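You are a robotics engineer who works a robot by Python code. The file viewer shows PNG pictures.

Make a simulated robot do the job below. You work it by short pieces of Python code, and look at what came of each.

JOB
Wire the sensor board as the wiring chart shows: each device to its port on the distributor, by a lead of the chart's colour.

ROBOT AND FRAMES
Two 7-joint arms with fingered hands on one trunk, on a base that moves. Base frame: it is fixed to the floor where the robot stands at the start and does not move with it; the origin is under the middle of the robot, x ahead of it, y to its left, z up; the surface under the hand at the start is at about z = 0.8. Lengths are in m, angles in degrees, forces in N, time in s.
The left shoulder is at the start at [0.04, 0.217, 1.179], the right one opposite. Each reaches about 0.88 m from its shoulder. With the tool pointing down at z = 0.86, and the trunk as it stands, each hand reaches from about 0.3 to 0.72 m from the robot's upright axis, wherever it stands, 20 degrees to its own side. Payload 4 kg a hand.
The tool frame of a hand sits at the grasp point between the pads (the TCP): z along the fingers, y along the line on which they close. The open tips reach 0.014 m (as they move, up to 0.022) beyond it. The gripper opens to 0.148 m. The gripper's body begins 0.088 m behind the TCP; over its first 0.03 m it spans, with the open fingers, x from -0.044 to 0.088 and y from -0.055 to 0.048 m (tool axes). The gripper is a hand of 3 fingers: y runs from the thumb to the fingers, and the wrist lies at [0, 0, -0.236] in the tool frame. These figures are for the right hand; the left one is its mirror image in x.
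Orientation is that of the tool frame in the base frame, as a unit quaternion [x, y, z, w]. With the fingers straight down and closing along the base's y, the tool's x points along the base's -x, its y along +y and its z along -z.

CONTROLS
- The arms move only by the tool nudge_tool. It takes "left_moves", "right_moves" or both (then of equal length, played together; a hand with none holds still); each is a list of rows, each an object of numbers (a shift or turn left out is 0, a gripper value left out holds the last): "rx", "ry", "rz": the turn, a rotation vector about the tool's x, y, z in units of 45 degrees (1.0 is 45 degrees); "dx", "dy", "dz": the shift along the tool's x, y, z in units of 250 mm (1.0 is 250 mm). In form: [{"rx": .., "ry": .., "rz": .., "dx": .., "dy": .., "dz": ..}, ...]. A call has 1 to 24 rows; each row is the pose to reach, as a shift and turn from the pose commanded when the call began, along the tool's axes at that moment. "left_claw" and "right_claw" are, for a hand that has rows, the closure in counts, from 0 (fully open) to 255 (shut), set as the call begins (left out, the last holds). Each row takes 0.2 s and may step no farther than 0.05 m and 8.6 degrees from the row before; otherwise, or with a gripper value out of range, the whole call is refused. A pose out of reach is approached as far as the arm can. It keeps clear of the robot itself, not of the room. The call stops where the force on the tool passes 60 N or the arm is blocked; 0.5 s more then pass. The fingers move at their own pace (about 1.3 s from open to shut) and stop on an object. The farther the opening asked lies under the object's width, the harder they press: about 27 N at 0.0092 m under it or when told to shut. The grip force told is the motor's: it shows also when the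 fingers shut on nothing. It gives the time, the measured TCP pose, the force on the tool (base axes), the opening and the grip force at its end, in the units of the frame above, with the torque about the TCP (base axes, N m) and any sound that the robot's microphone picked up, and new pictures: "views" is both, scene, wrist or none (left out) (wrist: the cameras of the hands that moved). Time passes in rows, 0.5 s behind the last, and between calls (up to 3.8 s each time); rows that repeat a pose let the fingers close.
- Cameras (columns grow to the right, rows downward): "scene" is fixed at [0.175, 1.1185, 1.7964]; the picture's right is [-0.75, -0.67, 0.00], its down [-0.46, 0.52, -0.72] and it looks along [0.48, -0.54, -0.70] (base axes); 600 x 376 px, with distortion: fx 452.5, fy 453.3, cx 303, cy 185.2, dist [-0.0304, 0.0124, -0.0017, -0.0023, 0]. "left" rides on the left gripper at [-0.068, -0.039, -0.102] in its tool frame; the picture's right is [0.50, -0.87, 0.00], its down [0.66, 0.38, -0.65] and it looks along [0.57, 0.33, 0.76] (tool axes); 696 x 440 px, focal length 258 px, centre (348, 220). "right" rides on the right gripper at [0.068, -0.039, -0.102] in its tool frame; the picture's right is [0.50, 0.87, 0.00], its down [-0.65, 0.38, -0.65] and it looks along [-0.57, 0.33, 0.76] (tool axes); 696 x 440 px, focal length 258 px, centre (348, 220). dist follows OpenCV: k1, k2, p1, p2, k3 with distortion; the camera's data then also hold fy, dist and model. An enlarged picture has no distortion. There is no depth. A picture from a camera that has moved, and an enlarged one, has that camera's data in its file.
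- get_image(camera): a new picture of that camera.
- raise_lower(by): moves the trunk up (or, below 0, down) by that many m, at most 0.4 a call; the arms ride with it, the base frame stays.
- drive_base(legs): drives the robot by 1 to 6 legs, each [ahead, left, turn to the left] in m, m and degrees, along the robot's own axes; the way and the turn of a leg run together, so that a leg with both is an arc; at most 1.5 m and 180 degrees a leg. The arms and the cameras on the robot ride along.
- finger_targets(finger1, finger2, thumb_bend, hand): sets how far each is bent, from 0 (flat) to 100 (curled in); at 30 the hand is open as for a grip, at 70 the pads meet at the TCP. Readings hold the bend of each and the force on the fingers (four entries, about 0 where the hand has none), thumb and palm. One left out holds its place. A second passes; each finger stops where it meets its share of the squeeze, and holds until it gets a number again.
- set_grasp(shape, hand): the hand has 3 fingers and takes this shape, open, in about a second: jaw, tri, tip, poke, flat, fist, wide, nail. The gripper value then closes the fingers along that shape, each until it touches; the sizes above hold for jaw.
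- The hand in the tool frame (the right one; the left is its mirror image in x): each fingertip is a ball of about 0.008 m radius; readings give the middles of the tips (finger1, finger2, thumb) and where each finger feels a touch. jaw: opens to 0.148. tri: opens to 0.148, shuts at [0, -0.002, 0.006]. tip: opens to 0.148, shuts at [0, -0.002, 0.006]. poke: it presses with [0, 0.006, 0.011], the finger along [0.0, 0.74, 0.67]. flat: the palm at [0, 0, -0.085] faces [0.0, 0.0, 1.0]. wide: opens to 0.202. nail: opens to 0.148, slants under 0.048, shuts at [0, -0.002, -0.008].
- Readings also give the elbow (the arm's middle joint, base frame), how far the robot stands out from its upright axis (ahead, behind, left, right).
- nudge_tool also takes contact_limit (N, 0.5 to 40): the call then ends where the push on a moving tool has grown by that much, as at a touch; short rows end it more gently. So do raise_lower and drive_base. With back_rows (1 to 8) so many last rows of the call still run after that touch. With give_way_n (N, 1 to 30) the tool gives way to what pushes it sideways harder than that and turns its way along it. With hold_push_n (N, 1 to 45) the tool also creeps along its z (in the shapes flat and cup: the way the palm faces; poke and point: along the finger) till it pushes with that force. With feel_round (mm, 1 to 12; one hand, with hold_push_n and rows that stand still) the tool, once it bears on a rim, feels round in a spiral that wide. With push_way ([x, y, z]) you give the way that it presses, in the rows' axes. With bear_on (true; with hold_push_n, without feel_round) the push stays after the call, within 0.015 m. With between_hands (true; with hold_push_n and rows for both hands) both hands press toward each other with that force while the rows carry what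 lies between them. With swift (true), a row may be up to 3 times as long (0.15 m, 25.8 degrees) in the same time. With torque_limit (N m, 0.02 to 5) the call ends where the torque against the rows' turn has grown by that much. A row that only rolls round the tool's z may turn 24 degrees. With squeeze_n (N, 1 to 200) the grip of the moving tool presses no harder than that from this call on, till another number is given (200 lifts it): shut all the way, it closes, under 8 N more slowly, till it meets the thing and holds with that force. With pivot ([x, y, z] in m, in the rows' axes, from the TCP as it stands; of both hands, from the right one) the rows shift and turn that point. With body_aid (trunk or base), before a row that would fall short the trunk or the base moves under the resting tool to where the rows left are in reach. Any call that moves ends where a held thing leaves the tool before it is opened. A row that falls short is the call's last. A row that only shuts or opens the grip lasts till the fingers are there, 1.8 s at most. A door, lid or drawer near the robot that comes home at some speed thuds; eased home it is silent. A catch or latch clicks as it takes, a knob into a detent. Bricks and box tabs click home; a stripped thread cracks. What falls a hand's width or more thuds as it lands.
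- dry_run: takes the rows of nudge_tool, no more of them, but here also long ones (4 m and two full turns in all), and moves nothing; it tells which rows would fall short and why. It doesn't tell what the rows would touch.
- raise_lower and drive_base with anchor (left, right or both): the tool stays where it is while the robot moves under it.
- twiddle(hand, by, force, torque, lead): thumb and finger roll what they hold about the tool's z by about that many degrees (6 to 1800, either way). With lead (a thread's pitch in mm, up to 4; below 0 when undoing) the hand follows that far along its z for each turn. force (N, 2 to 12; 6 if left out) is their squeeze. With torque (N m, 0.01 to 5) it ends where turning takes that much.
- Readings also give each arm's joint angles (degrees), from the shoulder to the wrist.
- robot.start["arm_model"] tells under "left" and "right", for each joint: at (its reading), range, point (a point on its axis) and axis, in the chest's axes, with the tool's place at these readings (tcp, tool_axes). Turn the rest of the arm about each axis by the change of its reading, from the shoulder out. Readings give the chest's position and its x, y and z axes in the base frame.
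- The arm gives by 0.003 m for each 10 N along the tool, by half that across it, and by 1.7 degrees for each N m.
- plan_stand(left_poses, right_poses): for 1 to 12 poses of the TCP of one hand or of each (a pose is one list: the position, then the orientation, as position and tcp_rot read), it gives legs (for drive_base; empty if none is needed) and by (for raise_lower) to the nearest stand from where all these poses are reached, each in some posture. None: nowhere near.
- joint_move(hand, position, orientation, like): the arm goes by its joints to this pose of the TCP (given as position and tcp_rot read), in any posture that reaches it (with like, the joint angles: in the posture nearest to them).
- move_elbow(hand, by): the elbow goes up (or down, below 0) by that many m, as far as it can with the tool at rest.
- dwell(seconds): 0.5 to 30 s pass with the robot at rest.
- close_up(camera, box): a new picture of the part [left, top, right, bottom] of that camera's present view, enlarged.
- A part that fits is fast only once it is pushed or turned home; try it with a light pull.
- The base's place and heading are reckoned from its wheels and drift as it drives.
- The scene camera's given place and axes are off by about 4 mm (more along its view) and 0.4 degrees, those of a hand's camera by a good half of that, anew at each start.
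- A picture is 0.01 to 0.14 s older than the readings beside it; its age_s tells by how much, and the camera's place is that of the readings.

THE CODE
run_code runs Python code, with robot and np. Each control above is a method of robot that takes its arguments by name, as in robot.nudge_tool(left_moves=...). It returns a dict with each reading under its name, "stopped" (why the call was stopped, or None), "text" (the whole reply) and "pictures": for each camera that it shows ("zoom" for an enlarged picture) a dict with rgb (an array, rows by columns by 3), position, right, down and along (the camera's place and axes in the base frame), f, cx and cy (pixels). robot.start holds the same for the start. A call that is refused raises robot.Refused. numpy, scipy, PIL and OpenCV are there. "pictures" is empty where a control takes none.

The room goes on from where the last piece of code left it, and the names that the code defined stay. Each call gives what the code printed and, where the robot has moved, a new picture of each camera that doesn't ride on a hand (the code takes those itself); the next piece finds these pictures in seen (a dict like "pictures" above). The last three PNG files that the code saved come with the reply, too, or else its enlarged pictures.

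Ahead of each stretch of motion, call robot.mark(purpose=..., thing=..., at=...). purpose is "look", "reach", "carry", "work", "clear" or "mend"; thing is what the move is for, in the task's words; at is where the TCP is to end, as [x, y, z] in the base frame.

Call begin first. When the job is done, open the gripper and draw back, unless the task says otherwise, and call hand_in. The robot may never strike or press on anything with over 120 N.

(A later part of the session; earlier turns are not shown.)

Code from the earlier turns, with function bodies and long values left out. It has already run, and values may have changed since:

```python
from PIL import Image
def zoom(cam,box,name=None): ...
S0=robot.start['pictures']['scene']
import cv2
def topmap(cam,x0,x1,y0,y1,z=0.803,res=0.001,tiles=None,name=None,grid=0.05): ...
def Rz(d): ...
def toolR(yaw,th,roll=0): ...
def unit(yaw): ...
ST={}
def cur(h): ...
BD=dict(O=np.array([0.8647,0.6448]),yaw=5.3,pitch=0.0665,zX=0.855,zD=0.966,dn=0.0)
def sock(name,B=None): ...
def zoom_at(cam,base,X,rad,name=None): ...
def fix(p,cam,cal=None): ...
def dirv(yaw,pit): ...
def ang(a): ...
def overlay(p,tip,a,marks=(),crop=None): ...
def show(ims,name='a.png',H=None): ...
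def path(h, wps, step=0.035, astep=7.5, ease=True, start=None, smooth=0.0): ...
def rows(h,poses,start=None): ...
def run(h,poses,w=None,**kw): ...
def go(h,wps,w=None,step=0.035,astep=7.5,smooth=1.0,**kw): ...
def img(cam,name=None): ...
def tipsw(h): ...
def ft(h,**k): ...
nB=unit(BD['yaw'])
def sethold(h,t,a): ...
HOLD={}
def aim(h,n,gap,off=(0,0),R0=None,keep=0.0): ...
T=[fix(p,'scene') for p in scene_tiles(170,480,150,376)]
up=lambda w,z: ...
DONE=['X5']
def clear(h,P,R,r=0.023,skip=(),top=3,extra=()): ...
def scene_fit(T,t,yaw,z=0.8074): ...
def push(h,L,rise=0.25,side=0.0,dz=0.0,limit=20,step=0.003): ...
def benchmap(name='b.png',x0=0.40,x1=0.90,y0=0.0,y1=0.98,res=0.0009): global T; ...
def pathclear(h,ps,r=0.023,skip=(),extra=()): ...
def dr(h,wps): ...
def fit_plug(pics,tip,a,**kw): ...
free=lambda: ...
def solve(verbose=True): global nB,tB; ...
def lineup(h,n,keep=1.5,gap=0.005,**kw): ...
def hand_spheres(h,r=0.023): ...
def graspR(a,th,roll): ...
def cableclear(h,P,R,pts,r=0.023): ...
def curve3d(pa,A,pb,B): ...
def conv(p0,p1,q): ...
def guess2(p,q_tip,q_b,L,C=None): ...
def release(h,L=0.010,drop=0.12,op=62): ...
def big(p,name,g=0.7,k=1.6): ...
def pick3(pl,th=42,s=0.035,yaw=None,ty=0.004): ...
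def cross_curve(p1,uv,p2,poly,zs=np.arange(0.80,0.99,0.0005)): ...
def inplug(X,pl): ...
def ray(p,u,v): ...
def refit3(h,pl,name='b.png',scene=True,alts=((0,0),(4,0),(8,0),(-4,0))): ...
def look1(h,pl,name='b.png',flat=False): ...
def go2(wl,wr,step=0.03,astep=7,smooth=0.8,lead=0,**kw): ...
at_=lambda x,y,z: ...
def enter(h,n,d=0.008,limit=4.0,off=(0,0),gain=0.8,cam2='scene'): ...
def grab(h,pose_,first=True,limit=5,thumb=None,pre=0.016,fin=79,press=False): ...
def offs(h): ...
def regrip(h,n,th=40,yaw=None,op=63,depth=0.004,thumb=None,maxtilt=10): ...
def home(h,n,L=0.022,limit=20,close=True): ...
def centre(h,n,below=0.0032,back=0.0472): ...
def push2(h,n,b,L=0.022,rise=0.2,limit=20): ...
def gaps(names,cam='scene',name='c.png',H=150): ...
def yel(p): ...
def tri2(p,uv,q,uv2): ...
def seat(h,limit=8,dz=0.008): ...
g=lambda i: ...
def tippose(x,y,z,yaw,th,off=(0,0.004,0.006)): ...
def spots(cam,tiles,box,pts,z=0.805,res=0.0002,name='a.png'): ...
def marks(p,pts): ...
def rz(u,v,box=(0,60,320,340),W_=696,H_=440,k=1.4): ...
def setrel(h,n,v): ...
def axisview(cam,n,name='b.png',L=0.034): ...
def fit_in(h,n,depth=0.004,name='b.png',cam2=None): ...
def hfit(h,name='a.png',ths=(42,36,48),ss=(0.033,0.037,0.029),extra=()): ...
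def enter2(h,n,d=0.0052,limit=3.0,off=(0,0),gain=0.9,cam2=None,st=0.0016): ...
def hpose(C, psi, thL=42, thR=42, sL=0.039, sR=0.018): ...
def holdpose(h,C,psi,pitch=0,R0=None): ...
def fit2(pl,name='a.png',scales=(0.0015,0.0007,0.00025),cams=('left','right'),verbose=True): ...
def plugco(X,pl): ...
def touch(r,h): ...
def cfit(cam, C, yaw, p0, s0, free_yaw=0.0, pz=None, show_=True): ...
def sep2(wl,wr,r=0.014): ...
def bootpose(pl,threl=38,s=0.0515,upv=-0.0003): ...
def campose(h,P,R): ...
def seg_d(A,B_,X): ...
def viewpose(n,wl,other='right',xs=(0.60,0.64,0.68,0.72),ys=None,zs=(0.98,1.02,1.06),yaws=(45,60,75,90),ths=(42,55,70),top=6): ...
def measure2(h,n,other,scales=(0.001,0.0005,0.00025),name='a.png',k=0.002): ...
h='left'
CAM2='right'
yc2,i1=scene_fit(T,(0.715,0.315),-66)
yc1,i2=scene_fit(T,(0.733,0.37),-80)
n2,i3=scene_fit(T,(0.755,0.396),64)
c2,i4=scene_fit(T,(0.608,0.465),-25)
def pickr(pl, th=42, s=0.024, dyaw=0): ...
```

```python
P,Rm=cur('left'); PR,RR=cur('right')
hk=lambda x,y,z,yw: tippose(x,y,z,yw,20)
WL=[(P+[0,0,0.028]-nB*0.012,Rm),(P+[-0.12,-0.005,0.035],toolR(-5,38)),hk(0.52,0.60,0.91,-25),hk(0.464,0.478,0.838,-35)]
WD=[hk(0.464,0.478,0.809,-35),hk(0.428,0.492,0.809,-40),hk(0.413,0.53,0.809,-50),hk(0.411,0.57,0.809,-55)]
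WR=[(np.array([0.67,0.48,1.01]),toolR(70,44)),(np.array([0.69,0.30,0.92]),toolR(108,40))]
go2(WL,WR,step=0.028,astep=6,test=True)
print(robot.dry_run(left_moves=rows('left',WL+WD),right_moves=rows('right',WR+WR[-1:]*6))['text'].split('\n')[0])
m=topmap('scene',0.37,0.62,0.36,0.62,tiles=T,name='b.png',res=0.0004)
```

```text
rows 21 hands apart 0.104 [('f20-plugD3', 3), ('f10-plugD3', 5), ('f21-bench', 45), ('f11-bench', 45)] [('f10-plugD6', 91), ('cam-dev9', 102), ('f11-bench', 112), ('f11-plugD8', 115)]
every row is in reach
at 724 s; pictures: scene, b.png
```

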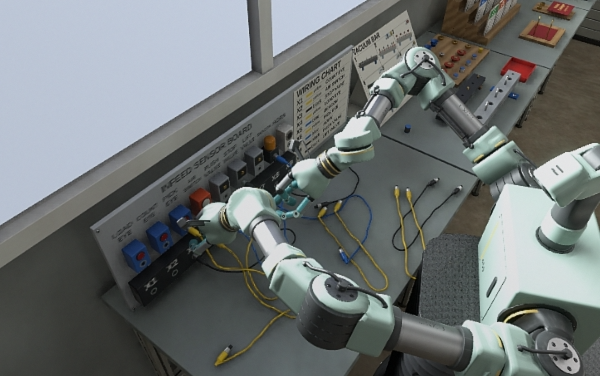

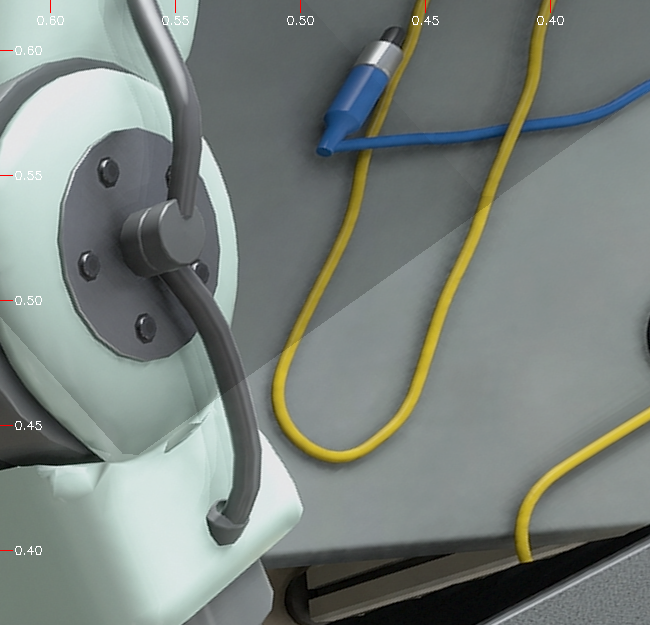

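```python
WL[-1]=hk(0.466,0.481,0.835,-35)
robot.mark(purpose='reach',thing='loop of the yellow lead for X2',at=[float(x) for x in hk(0.466,0.481,0.808,-35)[0]])
go2(WL,WR,step=0.028,astep=6)
ft('left',finger1=70,finger2=70)
il=fix(img('left'),'left')
m=spots('left',[il],(0.38,0.56,0.40,0.58),[np.array([0.466,0.481])+unit(55)*s for s in (0.008,-0.008)],z=0.803,res=0.0004)
Image.fromarray(g(img('right')['rgb'])).save('b.png')
```

```text
rows 21 hands apart 0.104 [('f20-plugD3', 3), ('f10-plugD3', 5), ('f21-bench', 42), ('f11-bench', 42)] [('f10-plugD6', 91), ('cam-dev9', 102), ('f11-bench', 112), ('f11-plugD8', 115)]
left t=729.1 stop: None P [0.4681 0.4784 0.8425] yaw/pit -34.8 -25.2 F [-0.2, -0.5, 0.4] w 0.0266 grip 0.1 ff [0.0, 0.1, 0.1, 0.0, 0.0, 0.0] q [107, 5, -108, 132, -127, 68, 52] el [0.396, 0.7785, 1.1768]
right t=729.1 stop: None P [0.6889 0.3006 0.9185] yaw/pit 107.6 -4.7 F [-0.3, -0.3, 0.5] w 0.0313 grip 0.0 ff [0.1, 0.1, 0.0, 0.0, 0.1, 0.1] q [120, 78, -121, 102, -71, 80, -89] el [0.5286, -0.0376, 1.1132]
   ! left joints allow a turn about the tool's z of: [180.0, -170.0]
   ! right joints allow a turn about the tool's z of: [260.0, -80.0]
left t=730.5 P [0.4683 0.4784 0.8424] F [-0.2, -1.4, 0.1] ff [0.1, 0.1, 0.0, 0.0, 0.1, 0.1] grip 0.1 tips [[-0.0072, 0.0043, 0.0066], [0.0082, 0.003, 0.0059], [0.0003, 0.0246, -0.0313]] [70.0, 70.0, 98.0] z [0.8347 0.8358 0.8635] []
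Traceback (most recent call last):
  File "code333", line 6, in <module>
    m=spots('left',[il],(0.38,0.56,0.40,0.58),[np.array([0.466,0.481])+unit(55)*s for s in (0.008,-0.008)],z=0.803,res=0.0004)
                                               ~~~~~~~~~~~~~~~~~~~~~~~^~~~~~~~~~~
ValueError: operands could not be broadcast together with shapes (2,) (3,)
at 731 s; pictures: scene
```

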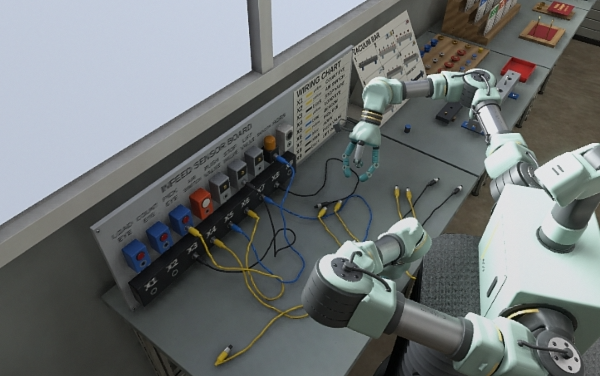

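```python
m=spots('left',[il],(0.38,0.56,0.40,0.58),[np.array([0.466,0.481,0])+unit(55)*s for s in (0.008,-0.008)],z=0.803,res=0.0004)
Image.fromarray(g(img('right')['rgb'])).save('b.png')
gaps(['X3','X4','X5','X6','X7','X8'],name='c.png',H=130)
```

```text
at 731 s; pictures: a.png, b.png, c.png
```

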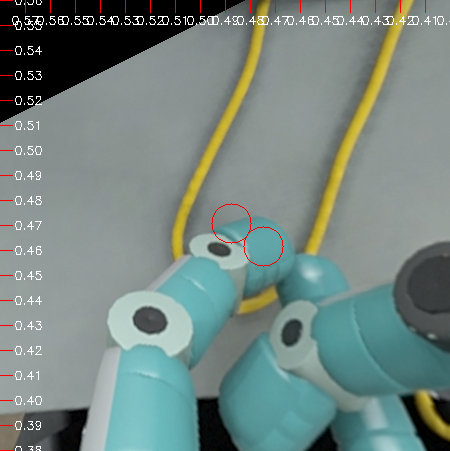

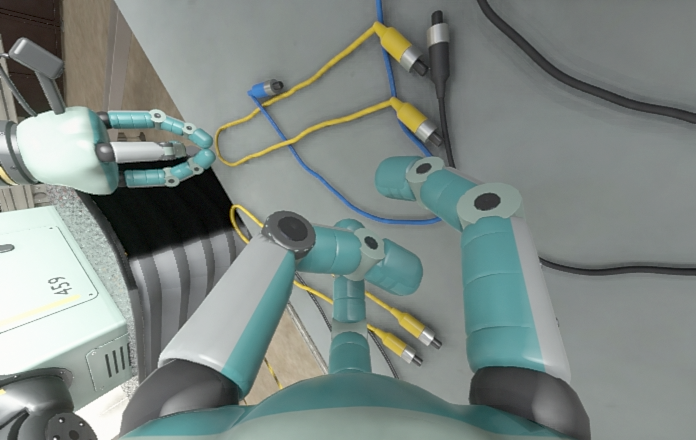

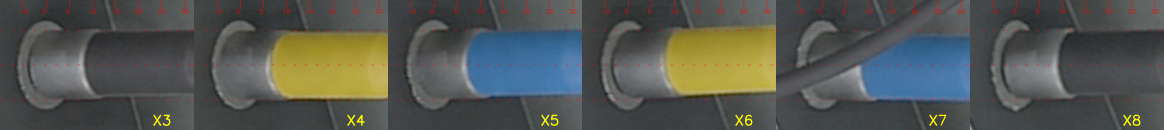

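```python
h='left'; w=hk(0.464,0.482,0.806,-35)
go(h,[up(w,0.010)],step=0.012)
r=go(h,[w],step=0.004,contact_limit=3); zt=tipsw(h)[:2,2].mean()+0.0008; print(zt)
WD=[hk(0.434,0.493,zt,-40),hk(0.419,0.53,zt,-50),hk(0.416,0.565,zt,-55)]
robot.mark(purpose='work',thing='draw the yellow lead for X2 clear of the black plug',at=[float(x) for x in WD[-1][0]])
r=go(h,WD,step=0.010,astep=5)
print(tipsw(h)[:2])
Image.fromarray(cv2.resize(g(img('right')['rgb'])[:300,100:560],None,fx=2,fy=2,interpolation=cv2.INTER_CUBIC)).save('a.png')
benchmap('b.png',0.38,0.82,0.22,0.62,0.0006)
```

```text
left t=731.5 stop: None P [0.4644 0.4804 0.8232] yaw/pit -34.8 -25.2 F [1.0, 0.6, -0.4] w 0.0286 grip 0.1 ff [0.0, 0.0, 0.0, 0.0, 0.1, 0.1] q [105, 5, -111, 133, -132, 68, 55] el [0.3987, 0.782, 1.1628]
   ! left joints allow a turn about the tool's z of: [160.0, -160.0]
left t=733.0 stop: stopped in row 4 (left hand): the force on the tool changed by as much as was asked; the commanded pose now lies on the row's line, as far along as the tool got P [0.4659 0.4806 0.8158] yaw/pit -35.5 -24.6 F [1.4, 0.4, 3.5] w 0.0278 grip 2.3 ff [3.3, 2.1, 0.0, 0.0, 0.0, 0.0] q [104, 5, -112, 132, -133, 68, 55] el [0.3997, 0.7837, 1.159]
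   ! left_touch: [[-0.0017, 0.0071, 0.0135], [0.0017, 0.006, 0.0111], -]
   ! left joints allow a turn about the tool's z of: [160.0, -160.0]
   ! stopped in row 4 (left hand): the force on the tool changed by as much as was asked; the commanded pose now lies on the row's line, as far along as the tool got
0.8090049599368018
left t=733.9 stop: stopped in row 3 (left hand): the held thing left the tool; the commanded pose is now the measured one P [0.4606 0.4819 0.8164] yaw/pit -35.9 -24.8 F [-0.6, -0.2, 2.6] w 0.0273 grip 1.8 ff [1.5, 1.8, 0.0, 0.0, 0.1, 0.1] q [104, 5, -112, 133, -134, 68, 55] el [0.3983, 0.7844, 1.1523]
   ! left_touch: [[-0.0024, 0.0053, 0.0121], [0.0027, 0.0052, 0.0111], -]
   ! left joints allow a turn about the tool's z of: [160.0, -160.0]
   ! stopped in row 3 (left hand): the held thing left the tool; the commanded pose is now the measured one
[[0.4634 0.4887 0.8087]
 [0.4542 0.4766 0.8089]]
at 734 s; pictures: scene, a.png, b.png
```

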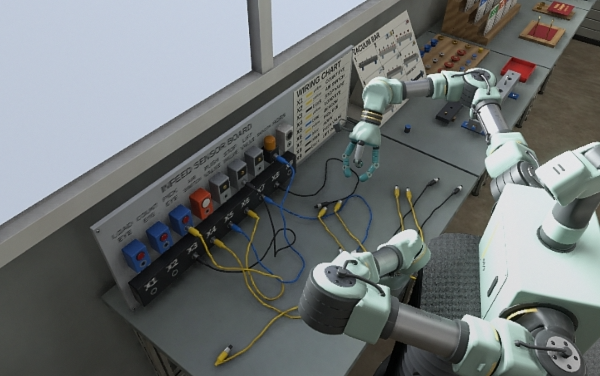

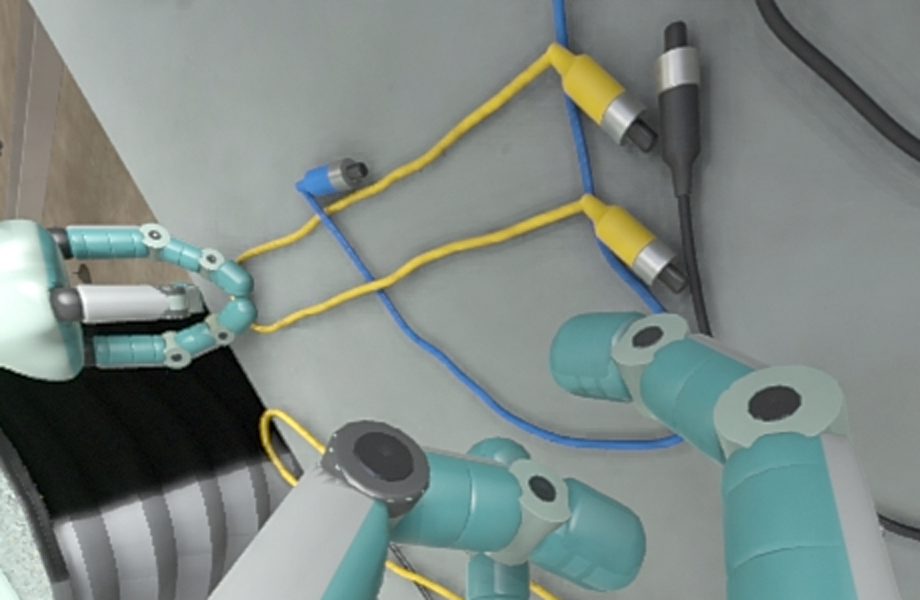

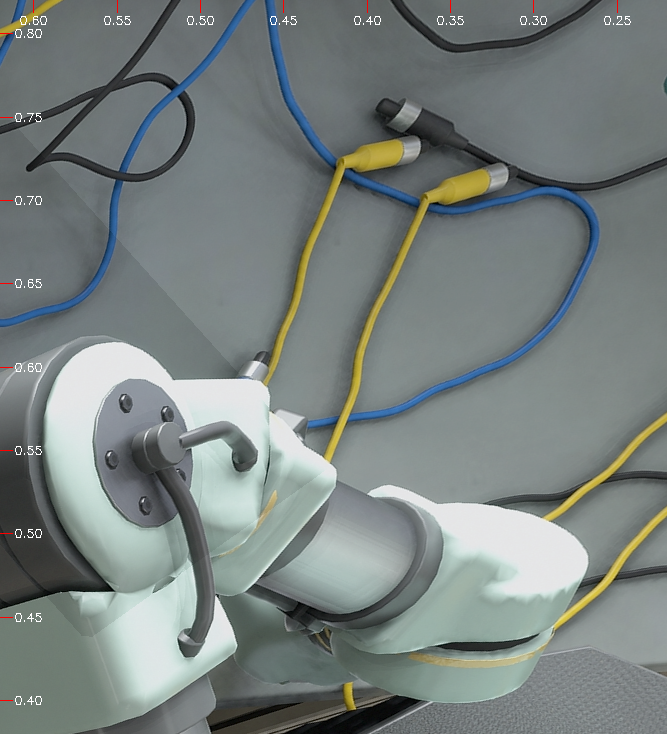

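```python
P,Rm=cur(h); zt=0.8100
run(h,[(P+[0,0,0.0014],Rm)]); print(tipsw(h)[:2,2])
zt=max(tipsw(h)[:2,2].mean(),0.8088)
tp=np.array(ST[h+'_fingertips'])[:2].mean(0)
hk2=lambda x,y,z,yw: tippose(x,y,z,yw,20,tp)
WD=[hk2(0.434,0.493,zt,-40),hk2(0.419,0.53,zt,-50),hk2(0.416,0.565,zt,-55)]
r=go(h,WD,step=0.010,astep=5)
print(tipsw(h)[:2])
Image.fromarray(cv2.resize(g(img('right')['rgb'])[:300,100:560],None,fx=2,fy=2,interpolation=cv2.INTER_CUBIC)).save('a.png')
```

```text
left t=734.8 stop: stopped in row 1 (left hand): the held thing left the tool; the commanded pose is now the measured one P [0.4611 0.4807 0.8172] yaw/pit -35.8 -24.8 F [0.4, -0.1, 0.5] w 0.0278 grip 0.0 ff [0.0, 0.0, 0.0, 0.1, 0.1, 0.0] q [104, 5, -112, 133, -134, 68, 55] el [0.3994, 0.7862, 1.1559]
   ! left joints allow a turn about the tool's z of: [160.0, -160.0]
   ! stopped in row 1 (left hand): the held thing left the tool; the commanded pose is now the measured one
[0.8095 0.8107]
left t=738.0 stop: None P [0.4164 0.5665 0.8189] yaw/pit -55.0 -24.8 F [0.3, -1.0, 0.5] w 0.0267 grip 0.0 ff [0.0, 0.0, 0.0, 0.0, 0.0, 0.0] q [109, 23, -122, 140, -126, 52, 27] el [0.3254, 0.8729, 1.1751]
   ! left joints allow a turn about the tool's z of: [250.0, -210.0]
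[[0.4213 0.5721 0.8112]
 [0.4106 0.5625 0.8122]]
at 738 s; pictures: scene, a.png
```

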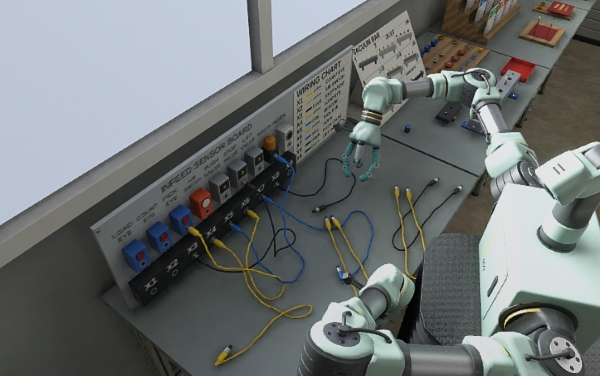

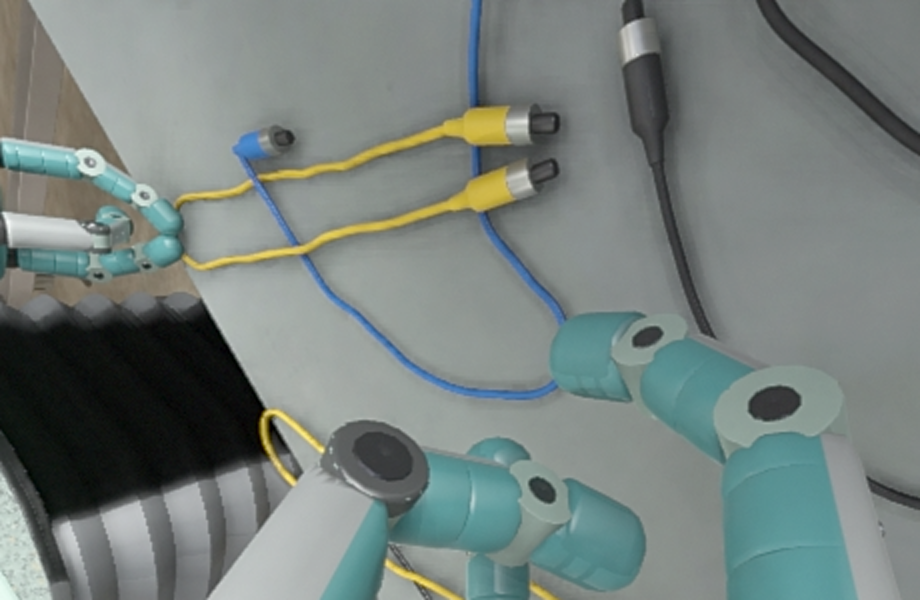

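```python
benchmap('b.png',0.50,0.80,0.24,0.54,0.0004)
ir=fix(img('right'),'right')
zr=fix(zoom_at('right',ir,np.array([0.665,0.40,0.81]),0.06),'right'); Image.fromarray(g(zr['rgb'])).save('a.png')
Image.fromarray(g(img('left')['rgb'])).save('c.png')
```

```text
at 738 s; pictures: b.png, a.png, c.png
```

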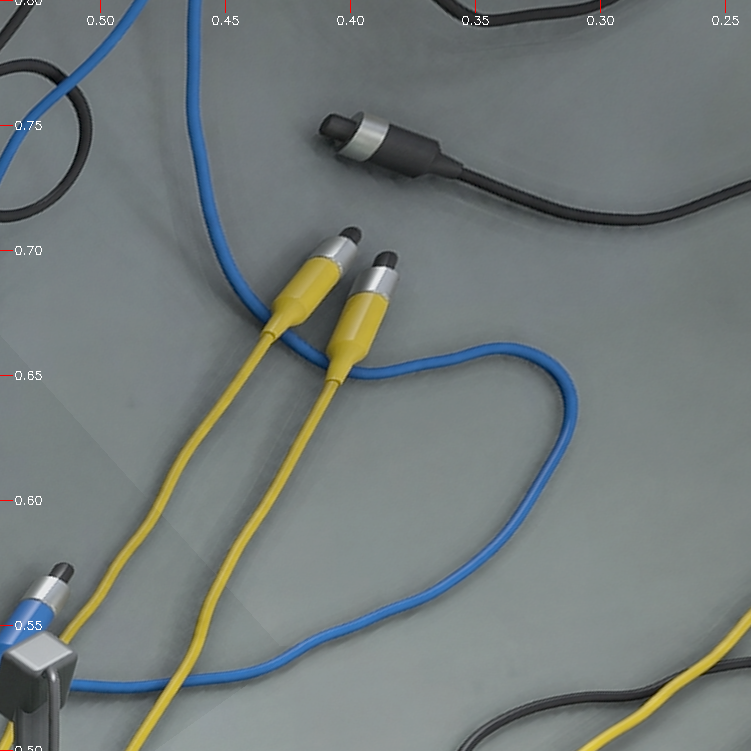

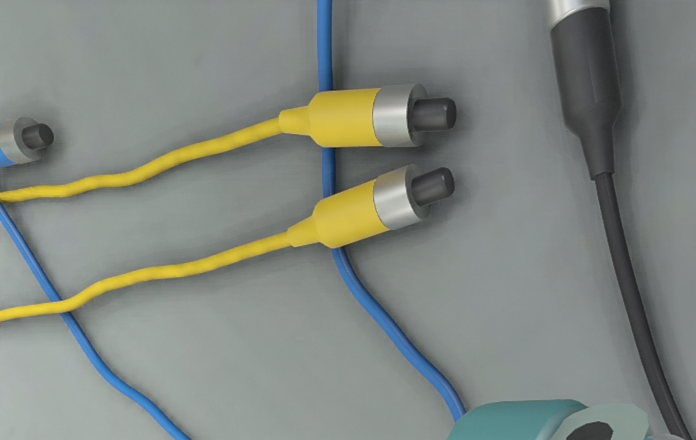

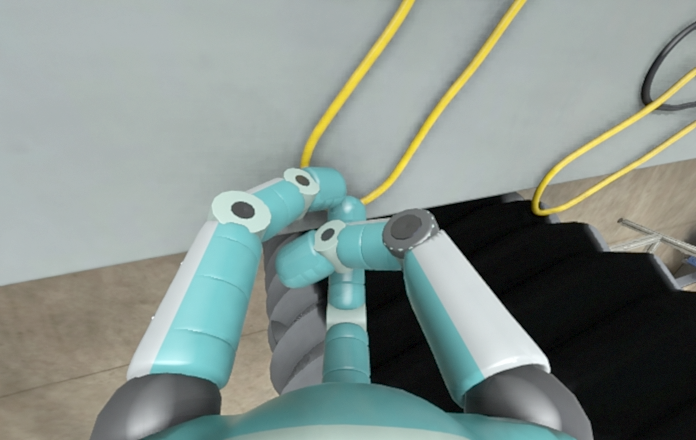

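```python
def fit3(pl,cams,name=None,dps=(0,-5,-9)):
    t0,a0=pl; pics=[fix(zoom_at(c,fix(img(c) if c!='scene' else S0,c),t0-0.025*a0,0.04),c) for c in cams]; best=None; y,p_=ang(a0)
    for dp in dps:
        a1=dirv(y,dp); t1=t0-0.01*a0+0.01*a1; o=fit_plug(pics,t1,a1,flat=False,scales=(0.002,0.001,0.0004))
        if best is None or o[2]>best[2]: best=o
    t,a,s=best; print('plug',np.round(t,4),np.round(ang(a),1),'score %.2f'%s,'z at s=10,36,51',np.round([1000*((t-k*a)[2]-0.8) for k in (0.01,0.036,0.051)],1))
    return (t,a),[overlay(p,t,a) for p in pics]
yc1,i1=fit3((np.array([0.7045,0.400,0.8074]),unit(-43)),('right','scene')); yc2,i2=fit3((np.array([0.695,0.387,0.8074]),unit(-25)),('right','scene'))
show(i1+i2,'a.png',H=240)
```

```text
plug [0.7054 0.402  0.8066] [-40.   -5.2] score 1.06 z at s=10,36,51 [ 7.5  9.8 11.2]
plug [0.6961 0.3886 0.8071] [-23.7  -2.4] score 1.10 z at s=10,36,51 [7.5 8.6 9.2]
at 738 s; pictures: a.png
```

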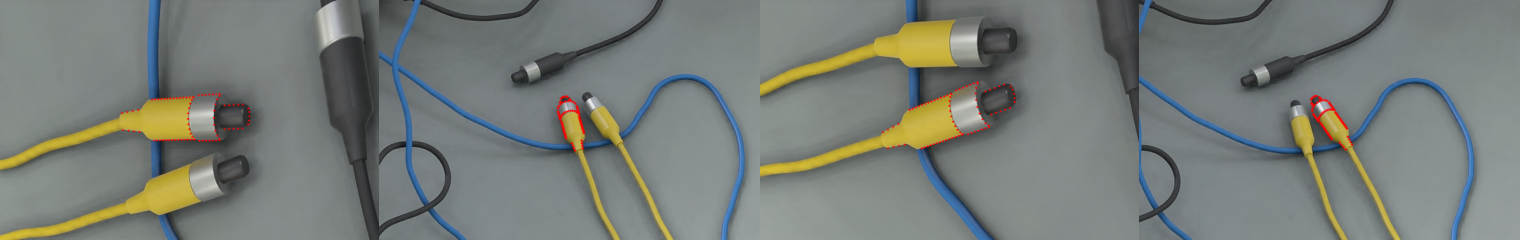

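```python
P,Rm=cur(h)
def bootpick(pl,th=34,s=0.0525):
    R=toolR(ang(pl[1])[0],th); c=pl[0]-s*pl[1]; c=np.array([c[0],c[1],0.8084])
    return c-R@np.array([0,0.005,0.006]),R
gp=bootpick(yc2)
W=[(P+[0.008,-0.006,0.03],Rm),(np.array([0.54,0.48,0.865]),toolR(-38,28)),up(gp,0.016)]
dr(h,W+[gp]); print(clear(h,*gp,r=0.016,extra=[('Yc1',yc1)]),sep2(gp,cur('right'),0.02))
robot.mark(purpose='reach',thing='yellow plug for X2, by its boot',at=[float(x) for x in gp[0]])
go(h,W,step=0.028,smooth=0.7)
ft(h,finger1=65,finger2=65)
yc2,i2=fit3(yc2,('left','right'),dps=(-2.5,)); print([plugco(X,yc2) for X in tipsw(h)[:2]])
show(i2,'a.png',H=330)
Image.fromarray(g(zoom(h,[270,90,470,260])['rgb'])).save('b.png')
```

```text
every row is in reach
['f10-Yc1 4', 'f11-bench 12', 'f21-bench 12'] 0.1072394857600791
left t=741.2 stop: None P [0.6496 0.4077 0.8329] yaw/pit -23.8 -11.2 F [0.0, 0.2, 0.3] w 0.0257 grip 0.0 ff [0.0, 0.0, 0.0, 0.0, 0.0, 0.1] q [100, -8, -110, 99, -134, 60, 55] el [0.4356, 0.7059, 1.1308]
   ! left joints allow a turn about the tool's z of: [100.0, -150.0]
left t=742.5 P [0.6498 0.4077 0.8326] F [0.1, 0.0, -0.3] ff [0.0, 0.0, 0.0, 0.0, 0.0, 0.0] grip 0.1 tips [[-0.0145, 0.0092, 0.0059], [0.015, 0.0096, 0.0051], [0.0005, 0.0252, -0.0284]] [65.0, 65.0, 94.0] z [0.8226 0.823  0.8422] []
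plug [0.6969 0.3882 0.8078] [-23.6  -1.6] score 1.21 z at s=10,36,51 [8.1 8.9 9.3]
[[55.7, 13.5, 13.2], [56.6, -16.0, 13.5]]
at 742 s; pictures: scene, a.png, b.png
```

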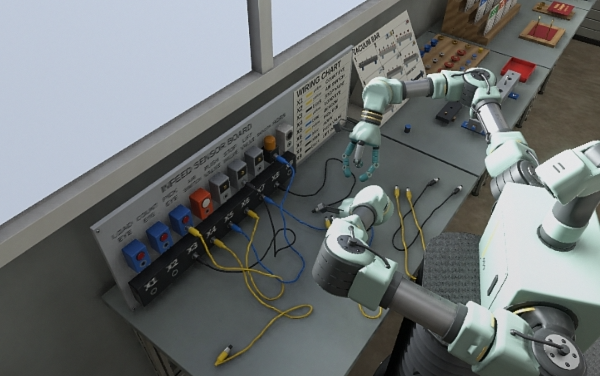

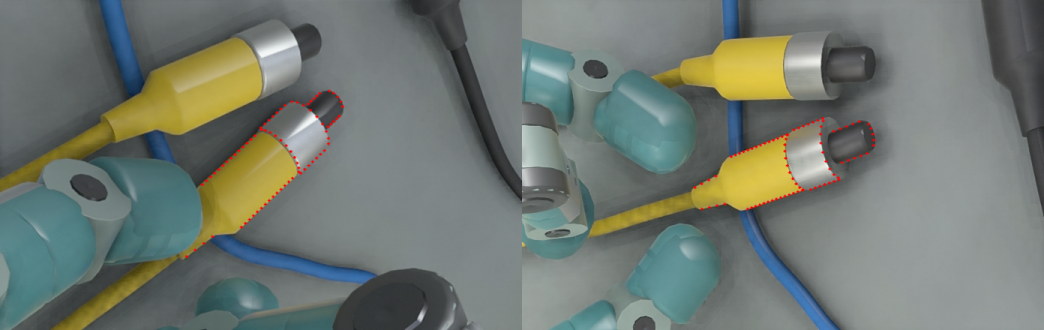

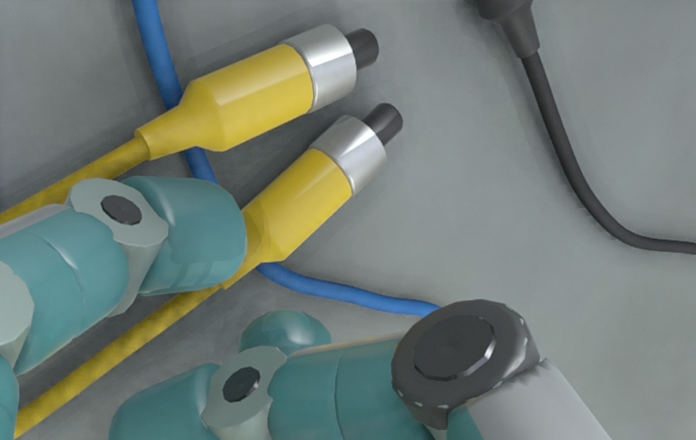

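```python
P,Rm=cur(h); l=unit(ang(yc2[1])[0]+90)
w=(P+l*0.0012-unit(ang(yc2[1])[0])*0.0005+[0,0,0.8058-tipsw(h)[:2,2].mean()],Rm)
r=go(h,[w],step=0.004,contact_limit=4); print([plugco(X,yc2) for X in tipsw(h)[:2]],tipsw(h)[:2,2],ST[h+'_fingertips'])
if tipsw(h)[:2,2].max()<0.8105:
    r=ft(h,finger1=80,finger2=80)
    o,i2=fit3(yc2,('left','right'),dps=(-2.5,-9,5)); print([plugco(X,o) for X in tipsw(h)[:2]]); show(i2,'a.png',H=330)
```

```text
left t=744.3 stop: stopped in row 6 (left hand): the force on the tool changed by as much as was asked; the commanded pose now lies on the row's line, as far along as the tool got P [0.6513 0.4089 0.8202] yaw/pit -23.8 -11.1 F [-0.7, -1.0, 4.9] w 0.0257 grip 2.4 ff [2.0, 3.1, 0.0, 0.1, 0.0, 0.0] q [98, -8, -111, 98, -136, 59, 55] el [0.4375, 0.7074, 1.1229]
   ! left_touch: [[-0.0111, 0.0131, 0.016], [0.0115, 0.0127, 0.0155], -]
   ! left joints allow a turn about the tool's z of: [100.0, -150.0]
   ! stopped in row 6 (left hand): the force on the tool changed by as much as was asked; the commanded pose now lies on the row's line, as far along as the tool got
[[53.5, 15.0, -0.1], [55.3, -12.9, 0.3]] [0.8092 0.8097] [[-0.0143, 0.009, 0.0072], [0.0136, 0.0101, 0.0058], [0.0005, 0.0252, -0.0284]]
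left t=745.6 P [0.651  0.4092 0.8176] F [0.2, -0.4, 0.0] ff [4.7, 4.6, 0.0, 0.0, 0.0, 0.0] grip 4.6 tips [[-0.0083, 0.002, 0.0026], [0.0082, 0.0019, 0.0029], [-0.0004, 0.025, -0.0312]] [71.0, 71.0, 96.0] z [0.8144 0.8141 0.8296] ['left_touch: [[-0.0033, 0.0016, 0.0026], [0.0031, 0.002, 0.0032], -]']
plug [0.7001 0.3864 0.8102] [-25.2  -2.7] score 1.14 z at s=10,36,51 [10.6 11.9 12.6]
[[54.7, 8.0, 1.6], [54.0, -8.5, 1.4]]
at 746 s; pictures: scene, a.png
```

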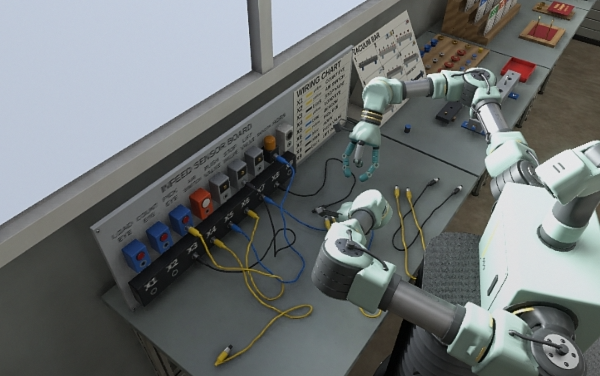

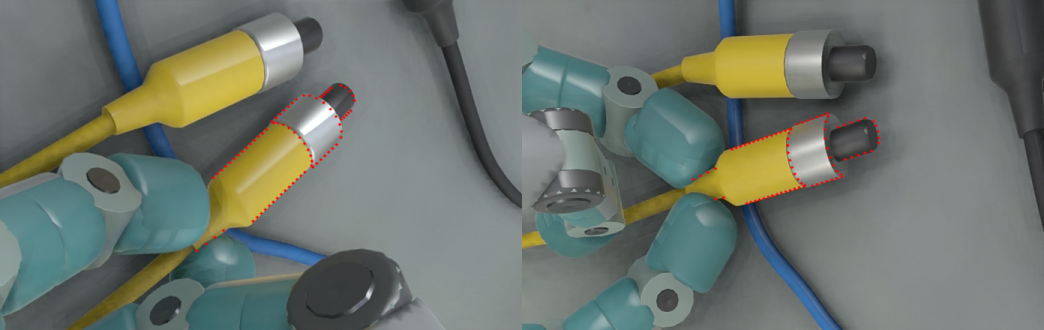

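```python
sethold(h,*o); P,Rm=cur(h)
robot.mark(purpose='carry',thing='yellow plug to port X2',at=[float(x) for x in aim(h,'X2',0.012)[0]])
r=go(h,[(P+[-0.006,0.003,0.04],Rm)],step=0.012)
print(ST[h+'_fingertips'])
P,Rm=cur(h); o,i2=fit3((P+Rm@HOLD[h][0],Rm@HOLD[h][1]),('left','right'),dps=(-3,-10)); print([plugco(X,o) for X in tipsw(h)[:2]]); show(i2,'a.png',H=330)
```

```text
left t=747.1 stop: None P [0.6454 0.4122 0.8579] yaw/pit -23.8 -11.2 F [1.1, -0.6, -1.3] w 0.0263 grip 4.8 ff [4.7, 4.6, 0.0, 0.0, 0.1, 0.1] q [102, -7, -108, 101, -132, 62, 54] el [0.4329, 0.7125, 1.1477]
   ! left_touch: [[-0.0023, 0.0017, 0.0029], [0.0039, 0.0022, 0.0032], -]
   ! left joints allow a turn about the tool's z of: [120.0, -150.0]
[[-0.0083, 0.002, 0.0026], [0.0082, 0.0019, 0.0029], [0.0004, 0.0241, -0.0308]]
plug [0.6933 0.3884 0.8495] [-25.1  -4.1] score 1.05 z at s=10,36,51 [50.2 52.1 53.1]
[[54.1, 9.6, 1.3], [53.4, -6.9, 1.1]]
at 747 s; pictures: scene, a.png
```

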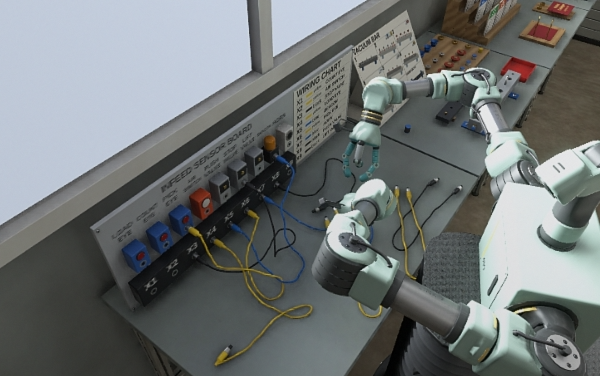

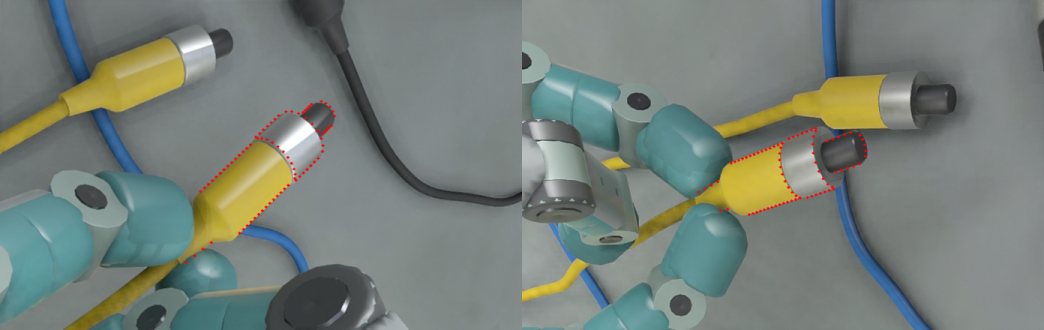

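```python
sethold(h,*o); P,Rm=cur(h); w=aim(h,'X2',0.014)
W=[(np.array([0.612,0.50,0.915]),Rz(5)@Rm),(np.array([0.59,0.66,0.935]),Rz(15)@Rm),(np.array([0.62,0.815,0.91]),w[1]),(w[0]-nB*0.05+[0,0,0.008],w[1]),w]
ps=path(h,W,0.028,6,smooth=1); print(len(ps),pathclear(h,ps+[aim(h,'X2',-0.016)])); dr(h,W+[aim(h,'X2',-0.016)])
go(h,W,step=0.028,astep=6)
measure2(h,'X2','scene')
benchmap('b.png',0.38,0.88,0.28,0.98,0.0008)
```

```text
23 [('f21-plugX3', 22), ('th2-dist', 28), ('f20-plugX3', 39), ('th1-plugX3', 57)]
every row is in reach
left t=752.2 stop: None P [0.7661 0.8297 0.8662] yaw/pit 6.6 -6.9 F [0.1, -0.2, 0.8] w 0.0261 grip 3.8 ff [4.8, 4.4, 0.1, 0.0, 0.0, 0.0] q [97, 20, -110, 68, -114, 50, 23] el [0.3498, 0.8639, 1.113]
   ! left_touch: [[-0.0036, 0.0012, 0.0029], [0.0019, 0.0016, 0.003], -]
   ! left joints allow a turn about the tool's z of: [200.0, -180.0]
left shift [0.7 0.9 0.2] scene shift [-0.  0. -0.] 
was [-16.8   1.1   1.5   0.3   0.2] now (n,t,z,yaw,pitch) [-17.3   2.9   3.8   1.    2.4] score 0.78 s 53.4 pinch off [-0.   0.1  0.4] th 36
at 752 s; pictures: scene, a.png, b.png
```

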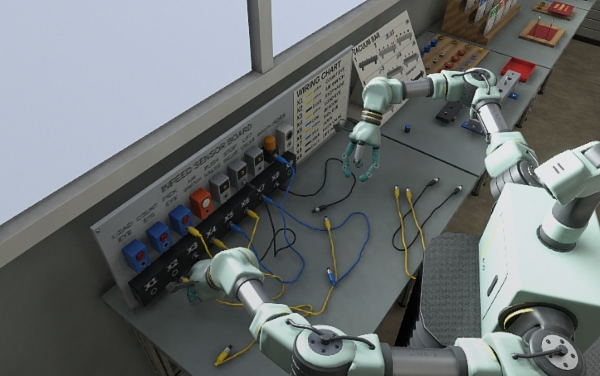

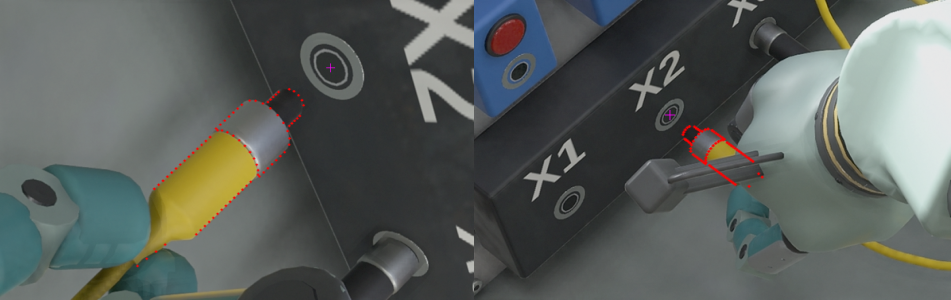

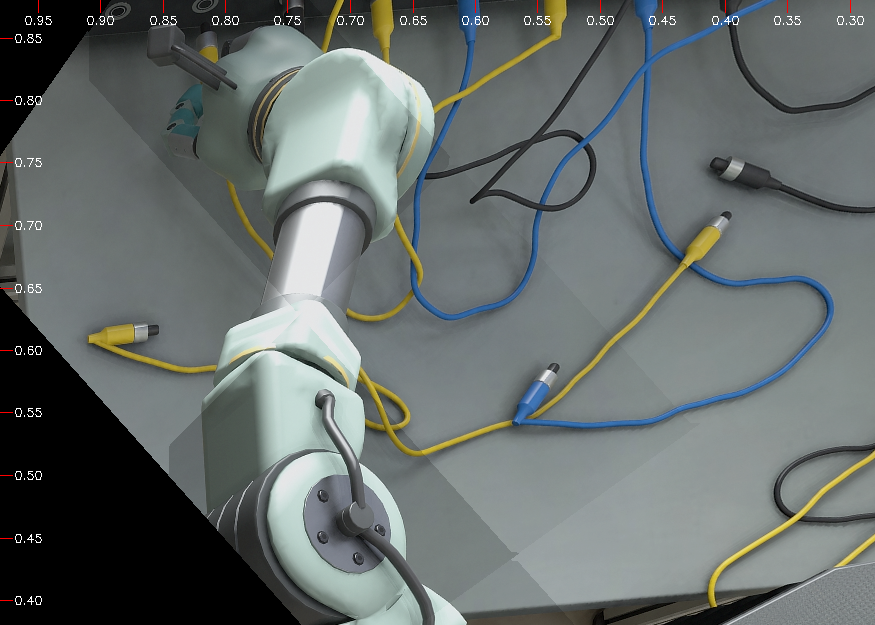

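```python
CAM2='scene'
w=aim(h,'X2',0.0035,keep=0.5)
go(h,[w],step=0.007,astep=4)
measure2(h,'X2','scene',k=0.004)
show([axisview(h,'X2',None),axisview('scene','X2',None)],'b.png',H=230)
```

```text
left t=753.6 stop: None P [0.7802 0.8293 0.8644] yaw/pit 5.7 -8.6 F [0.3, 0.3, -0.1] w 0.0262 grip 4.6 ff [4.8, 4.4, 0.0, 0.0, 0.0, 0.1] q [96, 17, -109, 61, -108, 52, 15] el [0.3631, 0.8495, 1.1066]
   ! left_touch: [[-0.0028, 0.0011, 0.0028], [0.0016, 0.0023, 0.0026], -]
   ! left joints allow a turn about the tool's z of: [180.0, -180.0]
left shift [-0.4  0.2 -0.5] scene shift [-0.  0. -0.] 
was [-3.3  0.5  0.4  0.1  0.6] now (n,t,z,yaw,pitch) [-3.7 -0.2 -0.3 -0.   0.8] score 0.77 s 53.1 pinch off [-0.   0.6  1.1] th 36
at 754 s; pictures: scene, a.png, b.png
```

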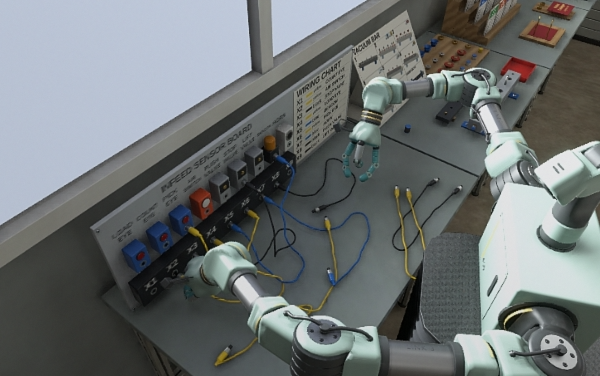

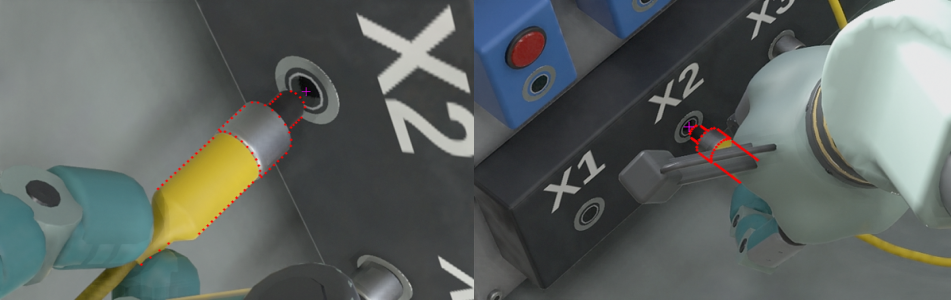

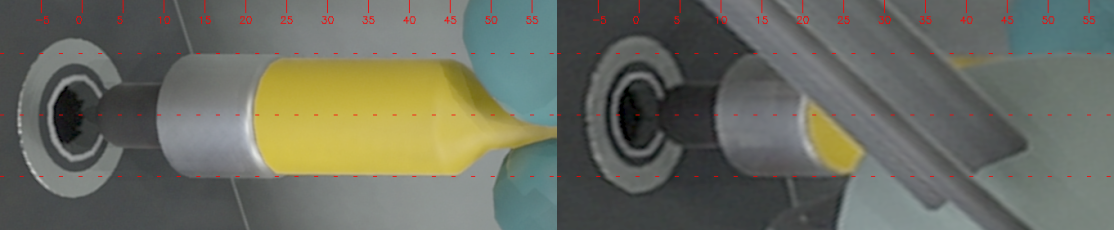

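```python
robot.mark(purpose='work',thing='yellow plug into port X2',at=[float(x) for x in cur(h)[0]+nB*0.022])
r=enter2(h,'X2',d=0.0045,limit=3.0,st=0.0022,off=(0.0002,0.0003))
t,a=fit_in(h,'X2',cam2='none',name=None); B=Rz(-BD['yaw']); e=1000*B@(t-sock('X2'))
if e[0]>2.0:
    ft(h,finger1=81,finger2=81)
    t,a=fit_in(h,'X2',cam2='none'); print('tips',np.round(1000*(tipsw(h)[:2]-sock('X2'))@Rz(BD['yaw']),1).tolist())
```

```text
left t=755.5 stop: stopped in row 4 (left hand): the force on the tool changed by as much as was asked; the commanded pose now lies on the row's line, as far along as the tool got P [0.7879 0.8285 0.8643] yaw/pit 5.9 -8.6 F [-0.3, 0.4, 0.0] w 0.0262 grip 4.9 ff [4.9, 4.6, 0.1, 0.0, 0.0, 0.0] q [96, 16, -109, 58, -107, 52, 12] el [0.3716, 0.842, 1.109]
   ! left_touch: [[-0.0026, 0.0016, 0.0038], [0.0035, 0.0024, 0.0023], -]
   ! left joints allow a turn about the tool's z of: [180.0, -190.0]
   ! stopped in row 4 (left hand): the force on the tool changed by as much as was asked; the commanded pose now lies on the row's line, as far along as the tool got
   rel [ 3.9 -1.5 -0.4  0.1  0.8] F [-0.3  0.4  0. ] [[-0.0095, 0.0031, 0.0036], [0.0073, 0.0035, 0.0033]]
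X2 nose [ 3.1 -0.1  0.5] yaw,pitch [1.2 2.5] boot [-46.9  -1.1  -1.7] score 0.53
left t=756.5 P [0.7862 0.8286 0.8629] F [-2.6, -0.9, 0.2] ff [9.2, 9.0, 0.0, 0.0, 0.0, 0.0] grip 8.9 tips [[-0.0086, 0.0004, 0.0014], [0.0085, -0.0002, 0.0011], [0.0, 0.0253, -0.032]] [72.0, 72.0, 97.0] z [0.8617 0.862  0.8737] ['left_touch: [[-0.0032, -0.0016, 0.0014], [0.0025, 0.0004, 0.0018], -]']
X2 nose [ 4.1 -0.8  0.8] yaw,pitch [ 0.5 -1.6] boot [-45.9  -1.2   2.2] score 0.49
tips [[-50.4, 7.8, 1.5], [-49.9, -9.3, 1.8]]
at 756 s; pictures: scene, a.png, b.png
```

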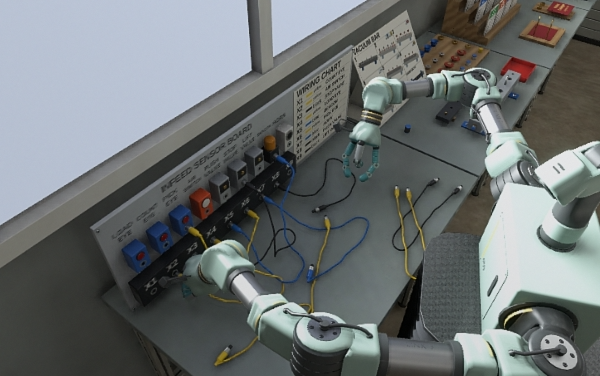

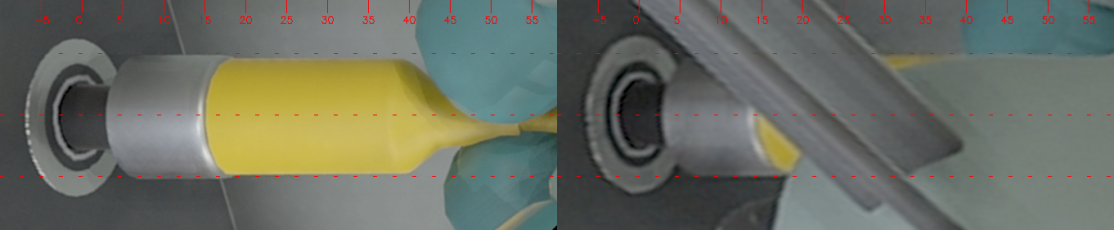

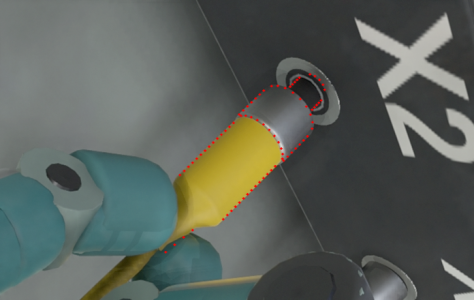

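```python
b=-50*B@a
r=push(h,0.024,rise=0.18,side=0.0006,dz=-0.7*b[2]/1000,limit=17)
show([axisview(h,'X2',None),axisview(CAM2,'X2',None)],'a.png',H=230)
```

```text
left t=758.7 stop: None P [0.8041 0.8327 0.8681] yaw/pit 5.8 -9.4 F [-17.2, -3.2, -1.3] w 0.0243 grip 15.4 ff [14.1, 16.4, 0.1, 0.1, 0.1, 0.0] q [94, 11, -107, 47, -102, 55, 3] el [0.3889, 0.8156, 1.0964]
   ! left_touch: [[-0.0042, 0.0065, 0.0035], [0.0035, 0.0054, 0.0042], -]
   ! left joints allow a turn about the tool's z of: [170.0, -170.0]
   ! heard: snap
   F(n,t,z) [-17.4  -1.7  -1.3] [[-0.0096, 0.0072, 0.0027], [0.0088, 0.0068, 0.0025]]
at 759 s; pictures: scene, a.png
```

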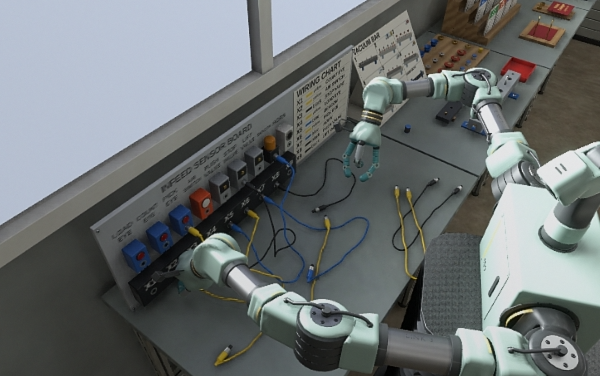

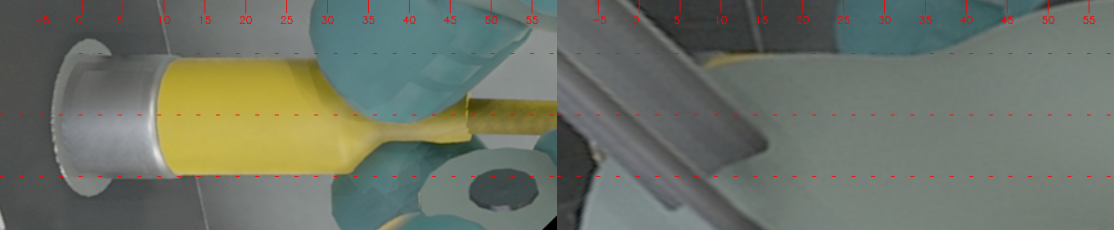

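```python
robot.mark(purpose='clear',thing='yellow plug in port X2',at=[float(x) for x in cur(h)[0]-nB*0.012])
release(h,L=0.010); DONE.append('X2')
benchmap('b.png',0.42,0.86,0.26,0.80,0.0005)
Image.fromarray(g(zoom('right',[170,0,470,190])['rgb'])).save('a.png')
```

```text
left t=759.8 stop: None P [0.7997 0.8316 0.864 ] yaw/pit 5.8 -9.0 F [-3.2, -0.5, -2.3] w 0.0246 grip 11.3 ff [10.2, 11.1, 0.0, 0.0, 0.0, 0.1] q [94, 13, -107, 51, -104, 53, 7] el [0.3824, 0.8271, 1.0992]
   ! left_touch: [[-0.0026, 0.0017, 0.0033], [0.0041, 0.0017, 0.0033], -]
   ! left joints allow a turn about the tool's z of: [170.0, -170.0]
   F(n,t,z) [-3.2 -0.2 -2.3]
left t=761.2 P [0.801  0.8308 0.8672] F [0.1, -1.1, -0.6] ff [0.1, 0.0, 0.0, 0.1, 0.1, 0.0] grip 0.1 tips [[-0.0198, 0.0112, 0.0061], [0.0189, 0.0121, 0.0058], [0.0002, 0.0251, -0.0278]] [62.0, 62.0, 95.0] z [0.8561 0.855  0.8748] []
at 761 s; pictures: scene, b.png, a.png
```

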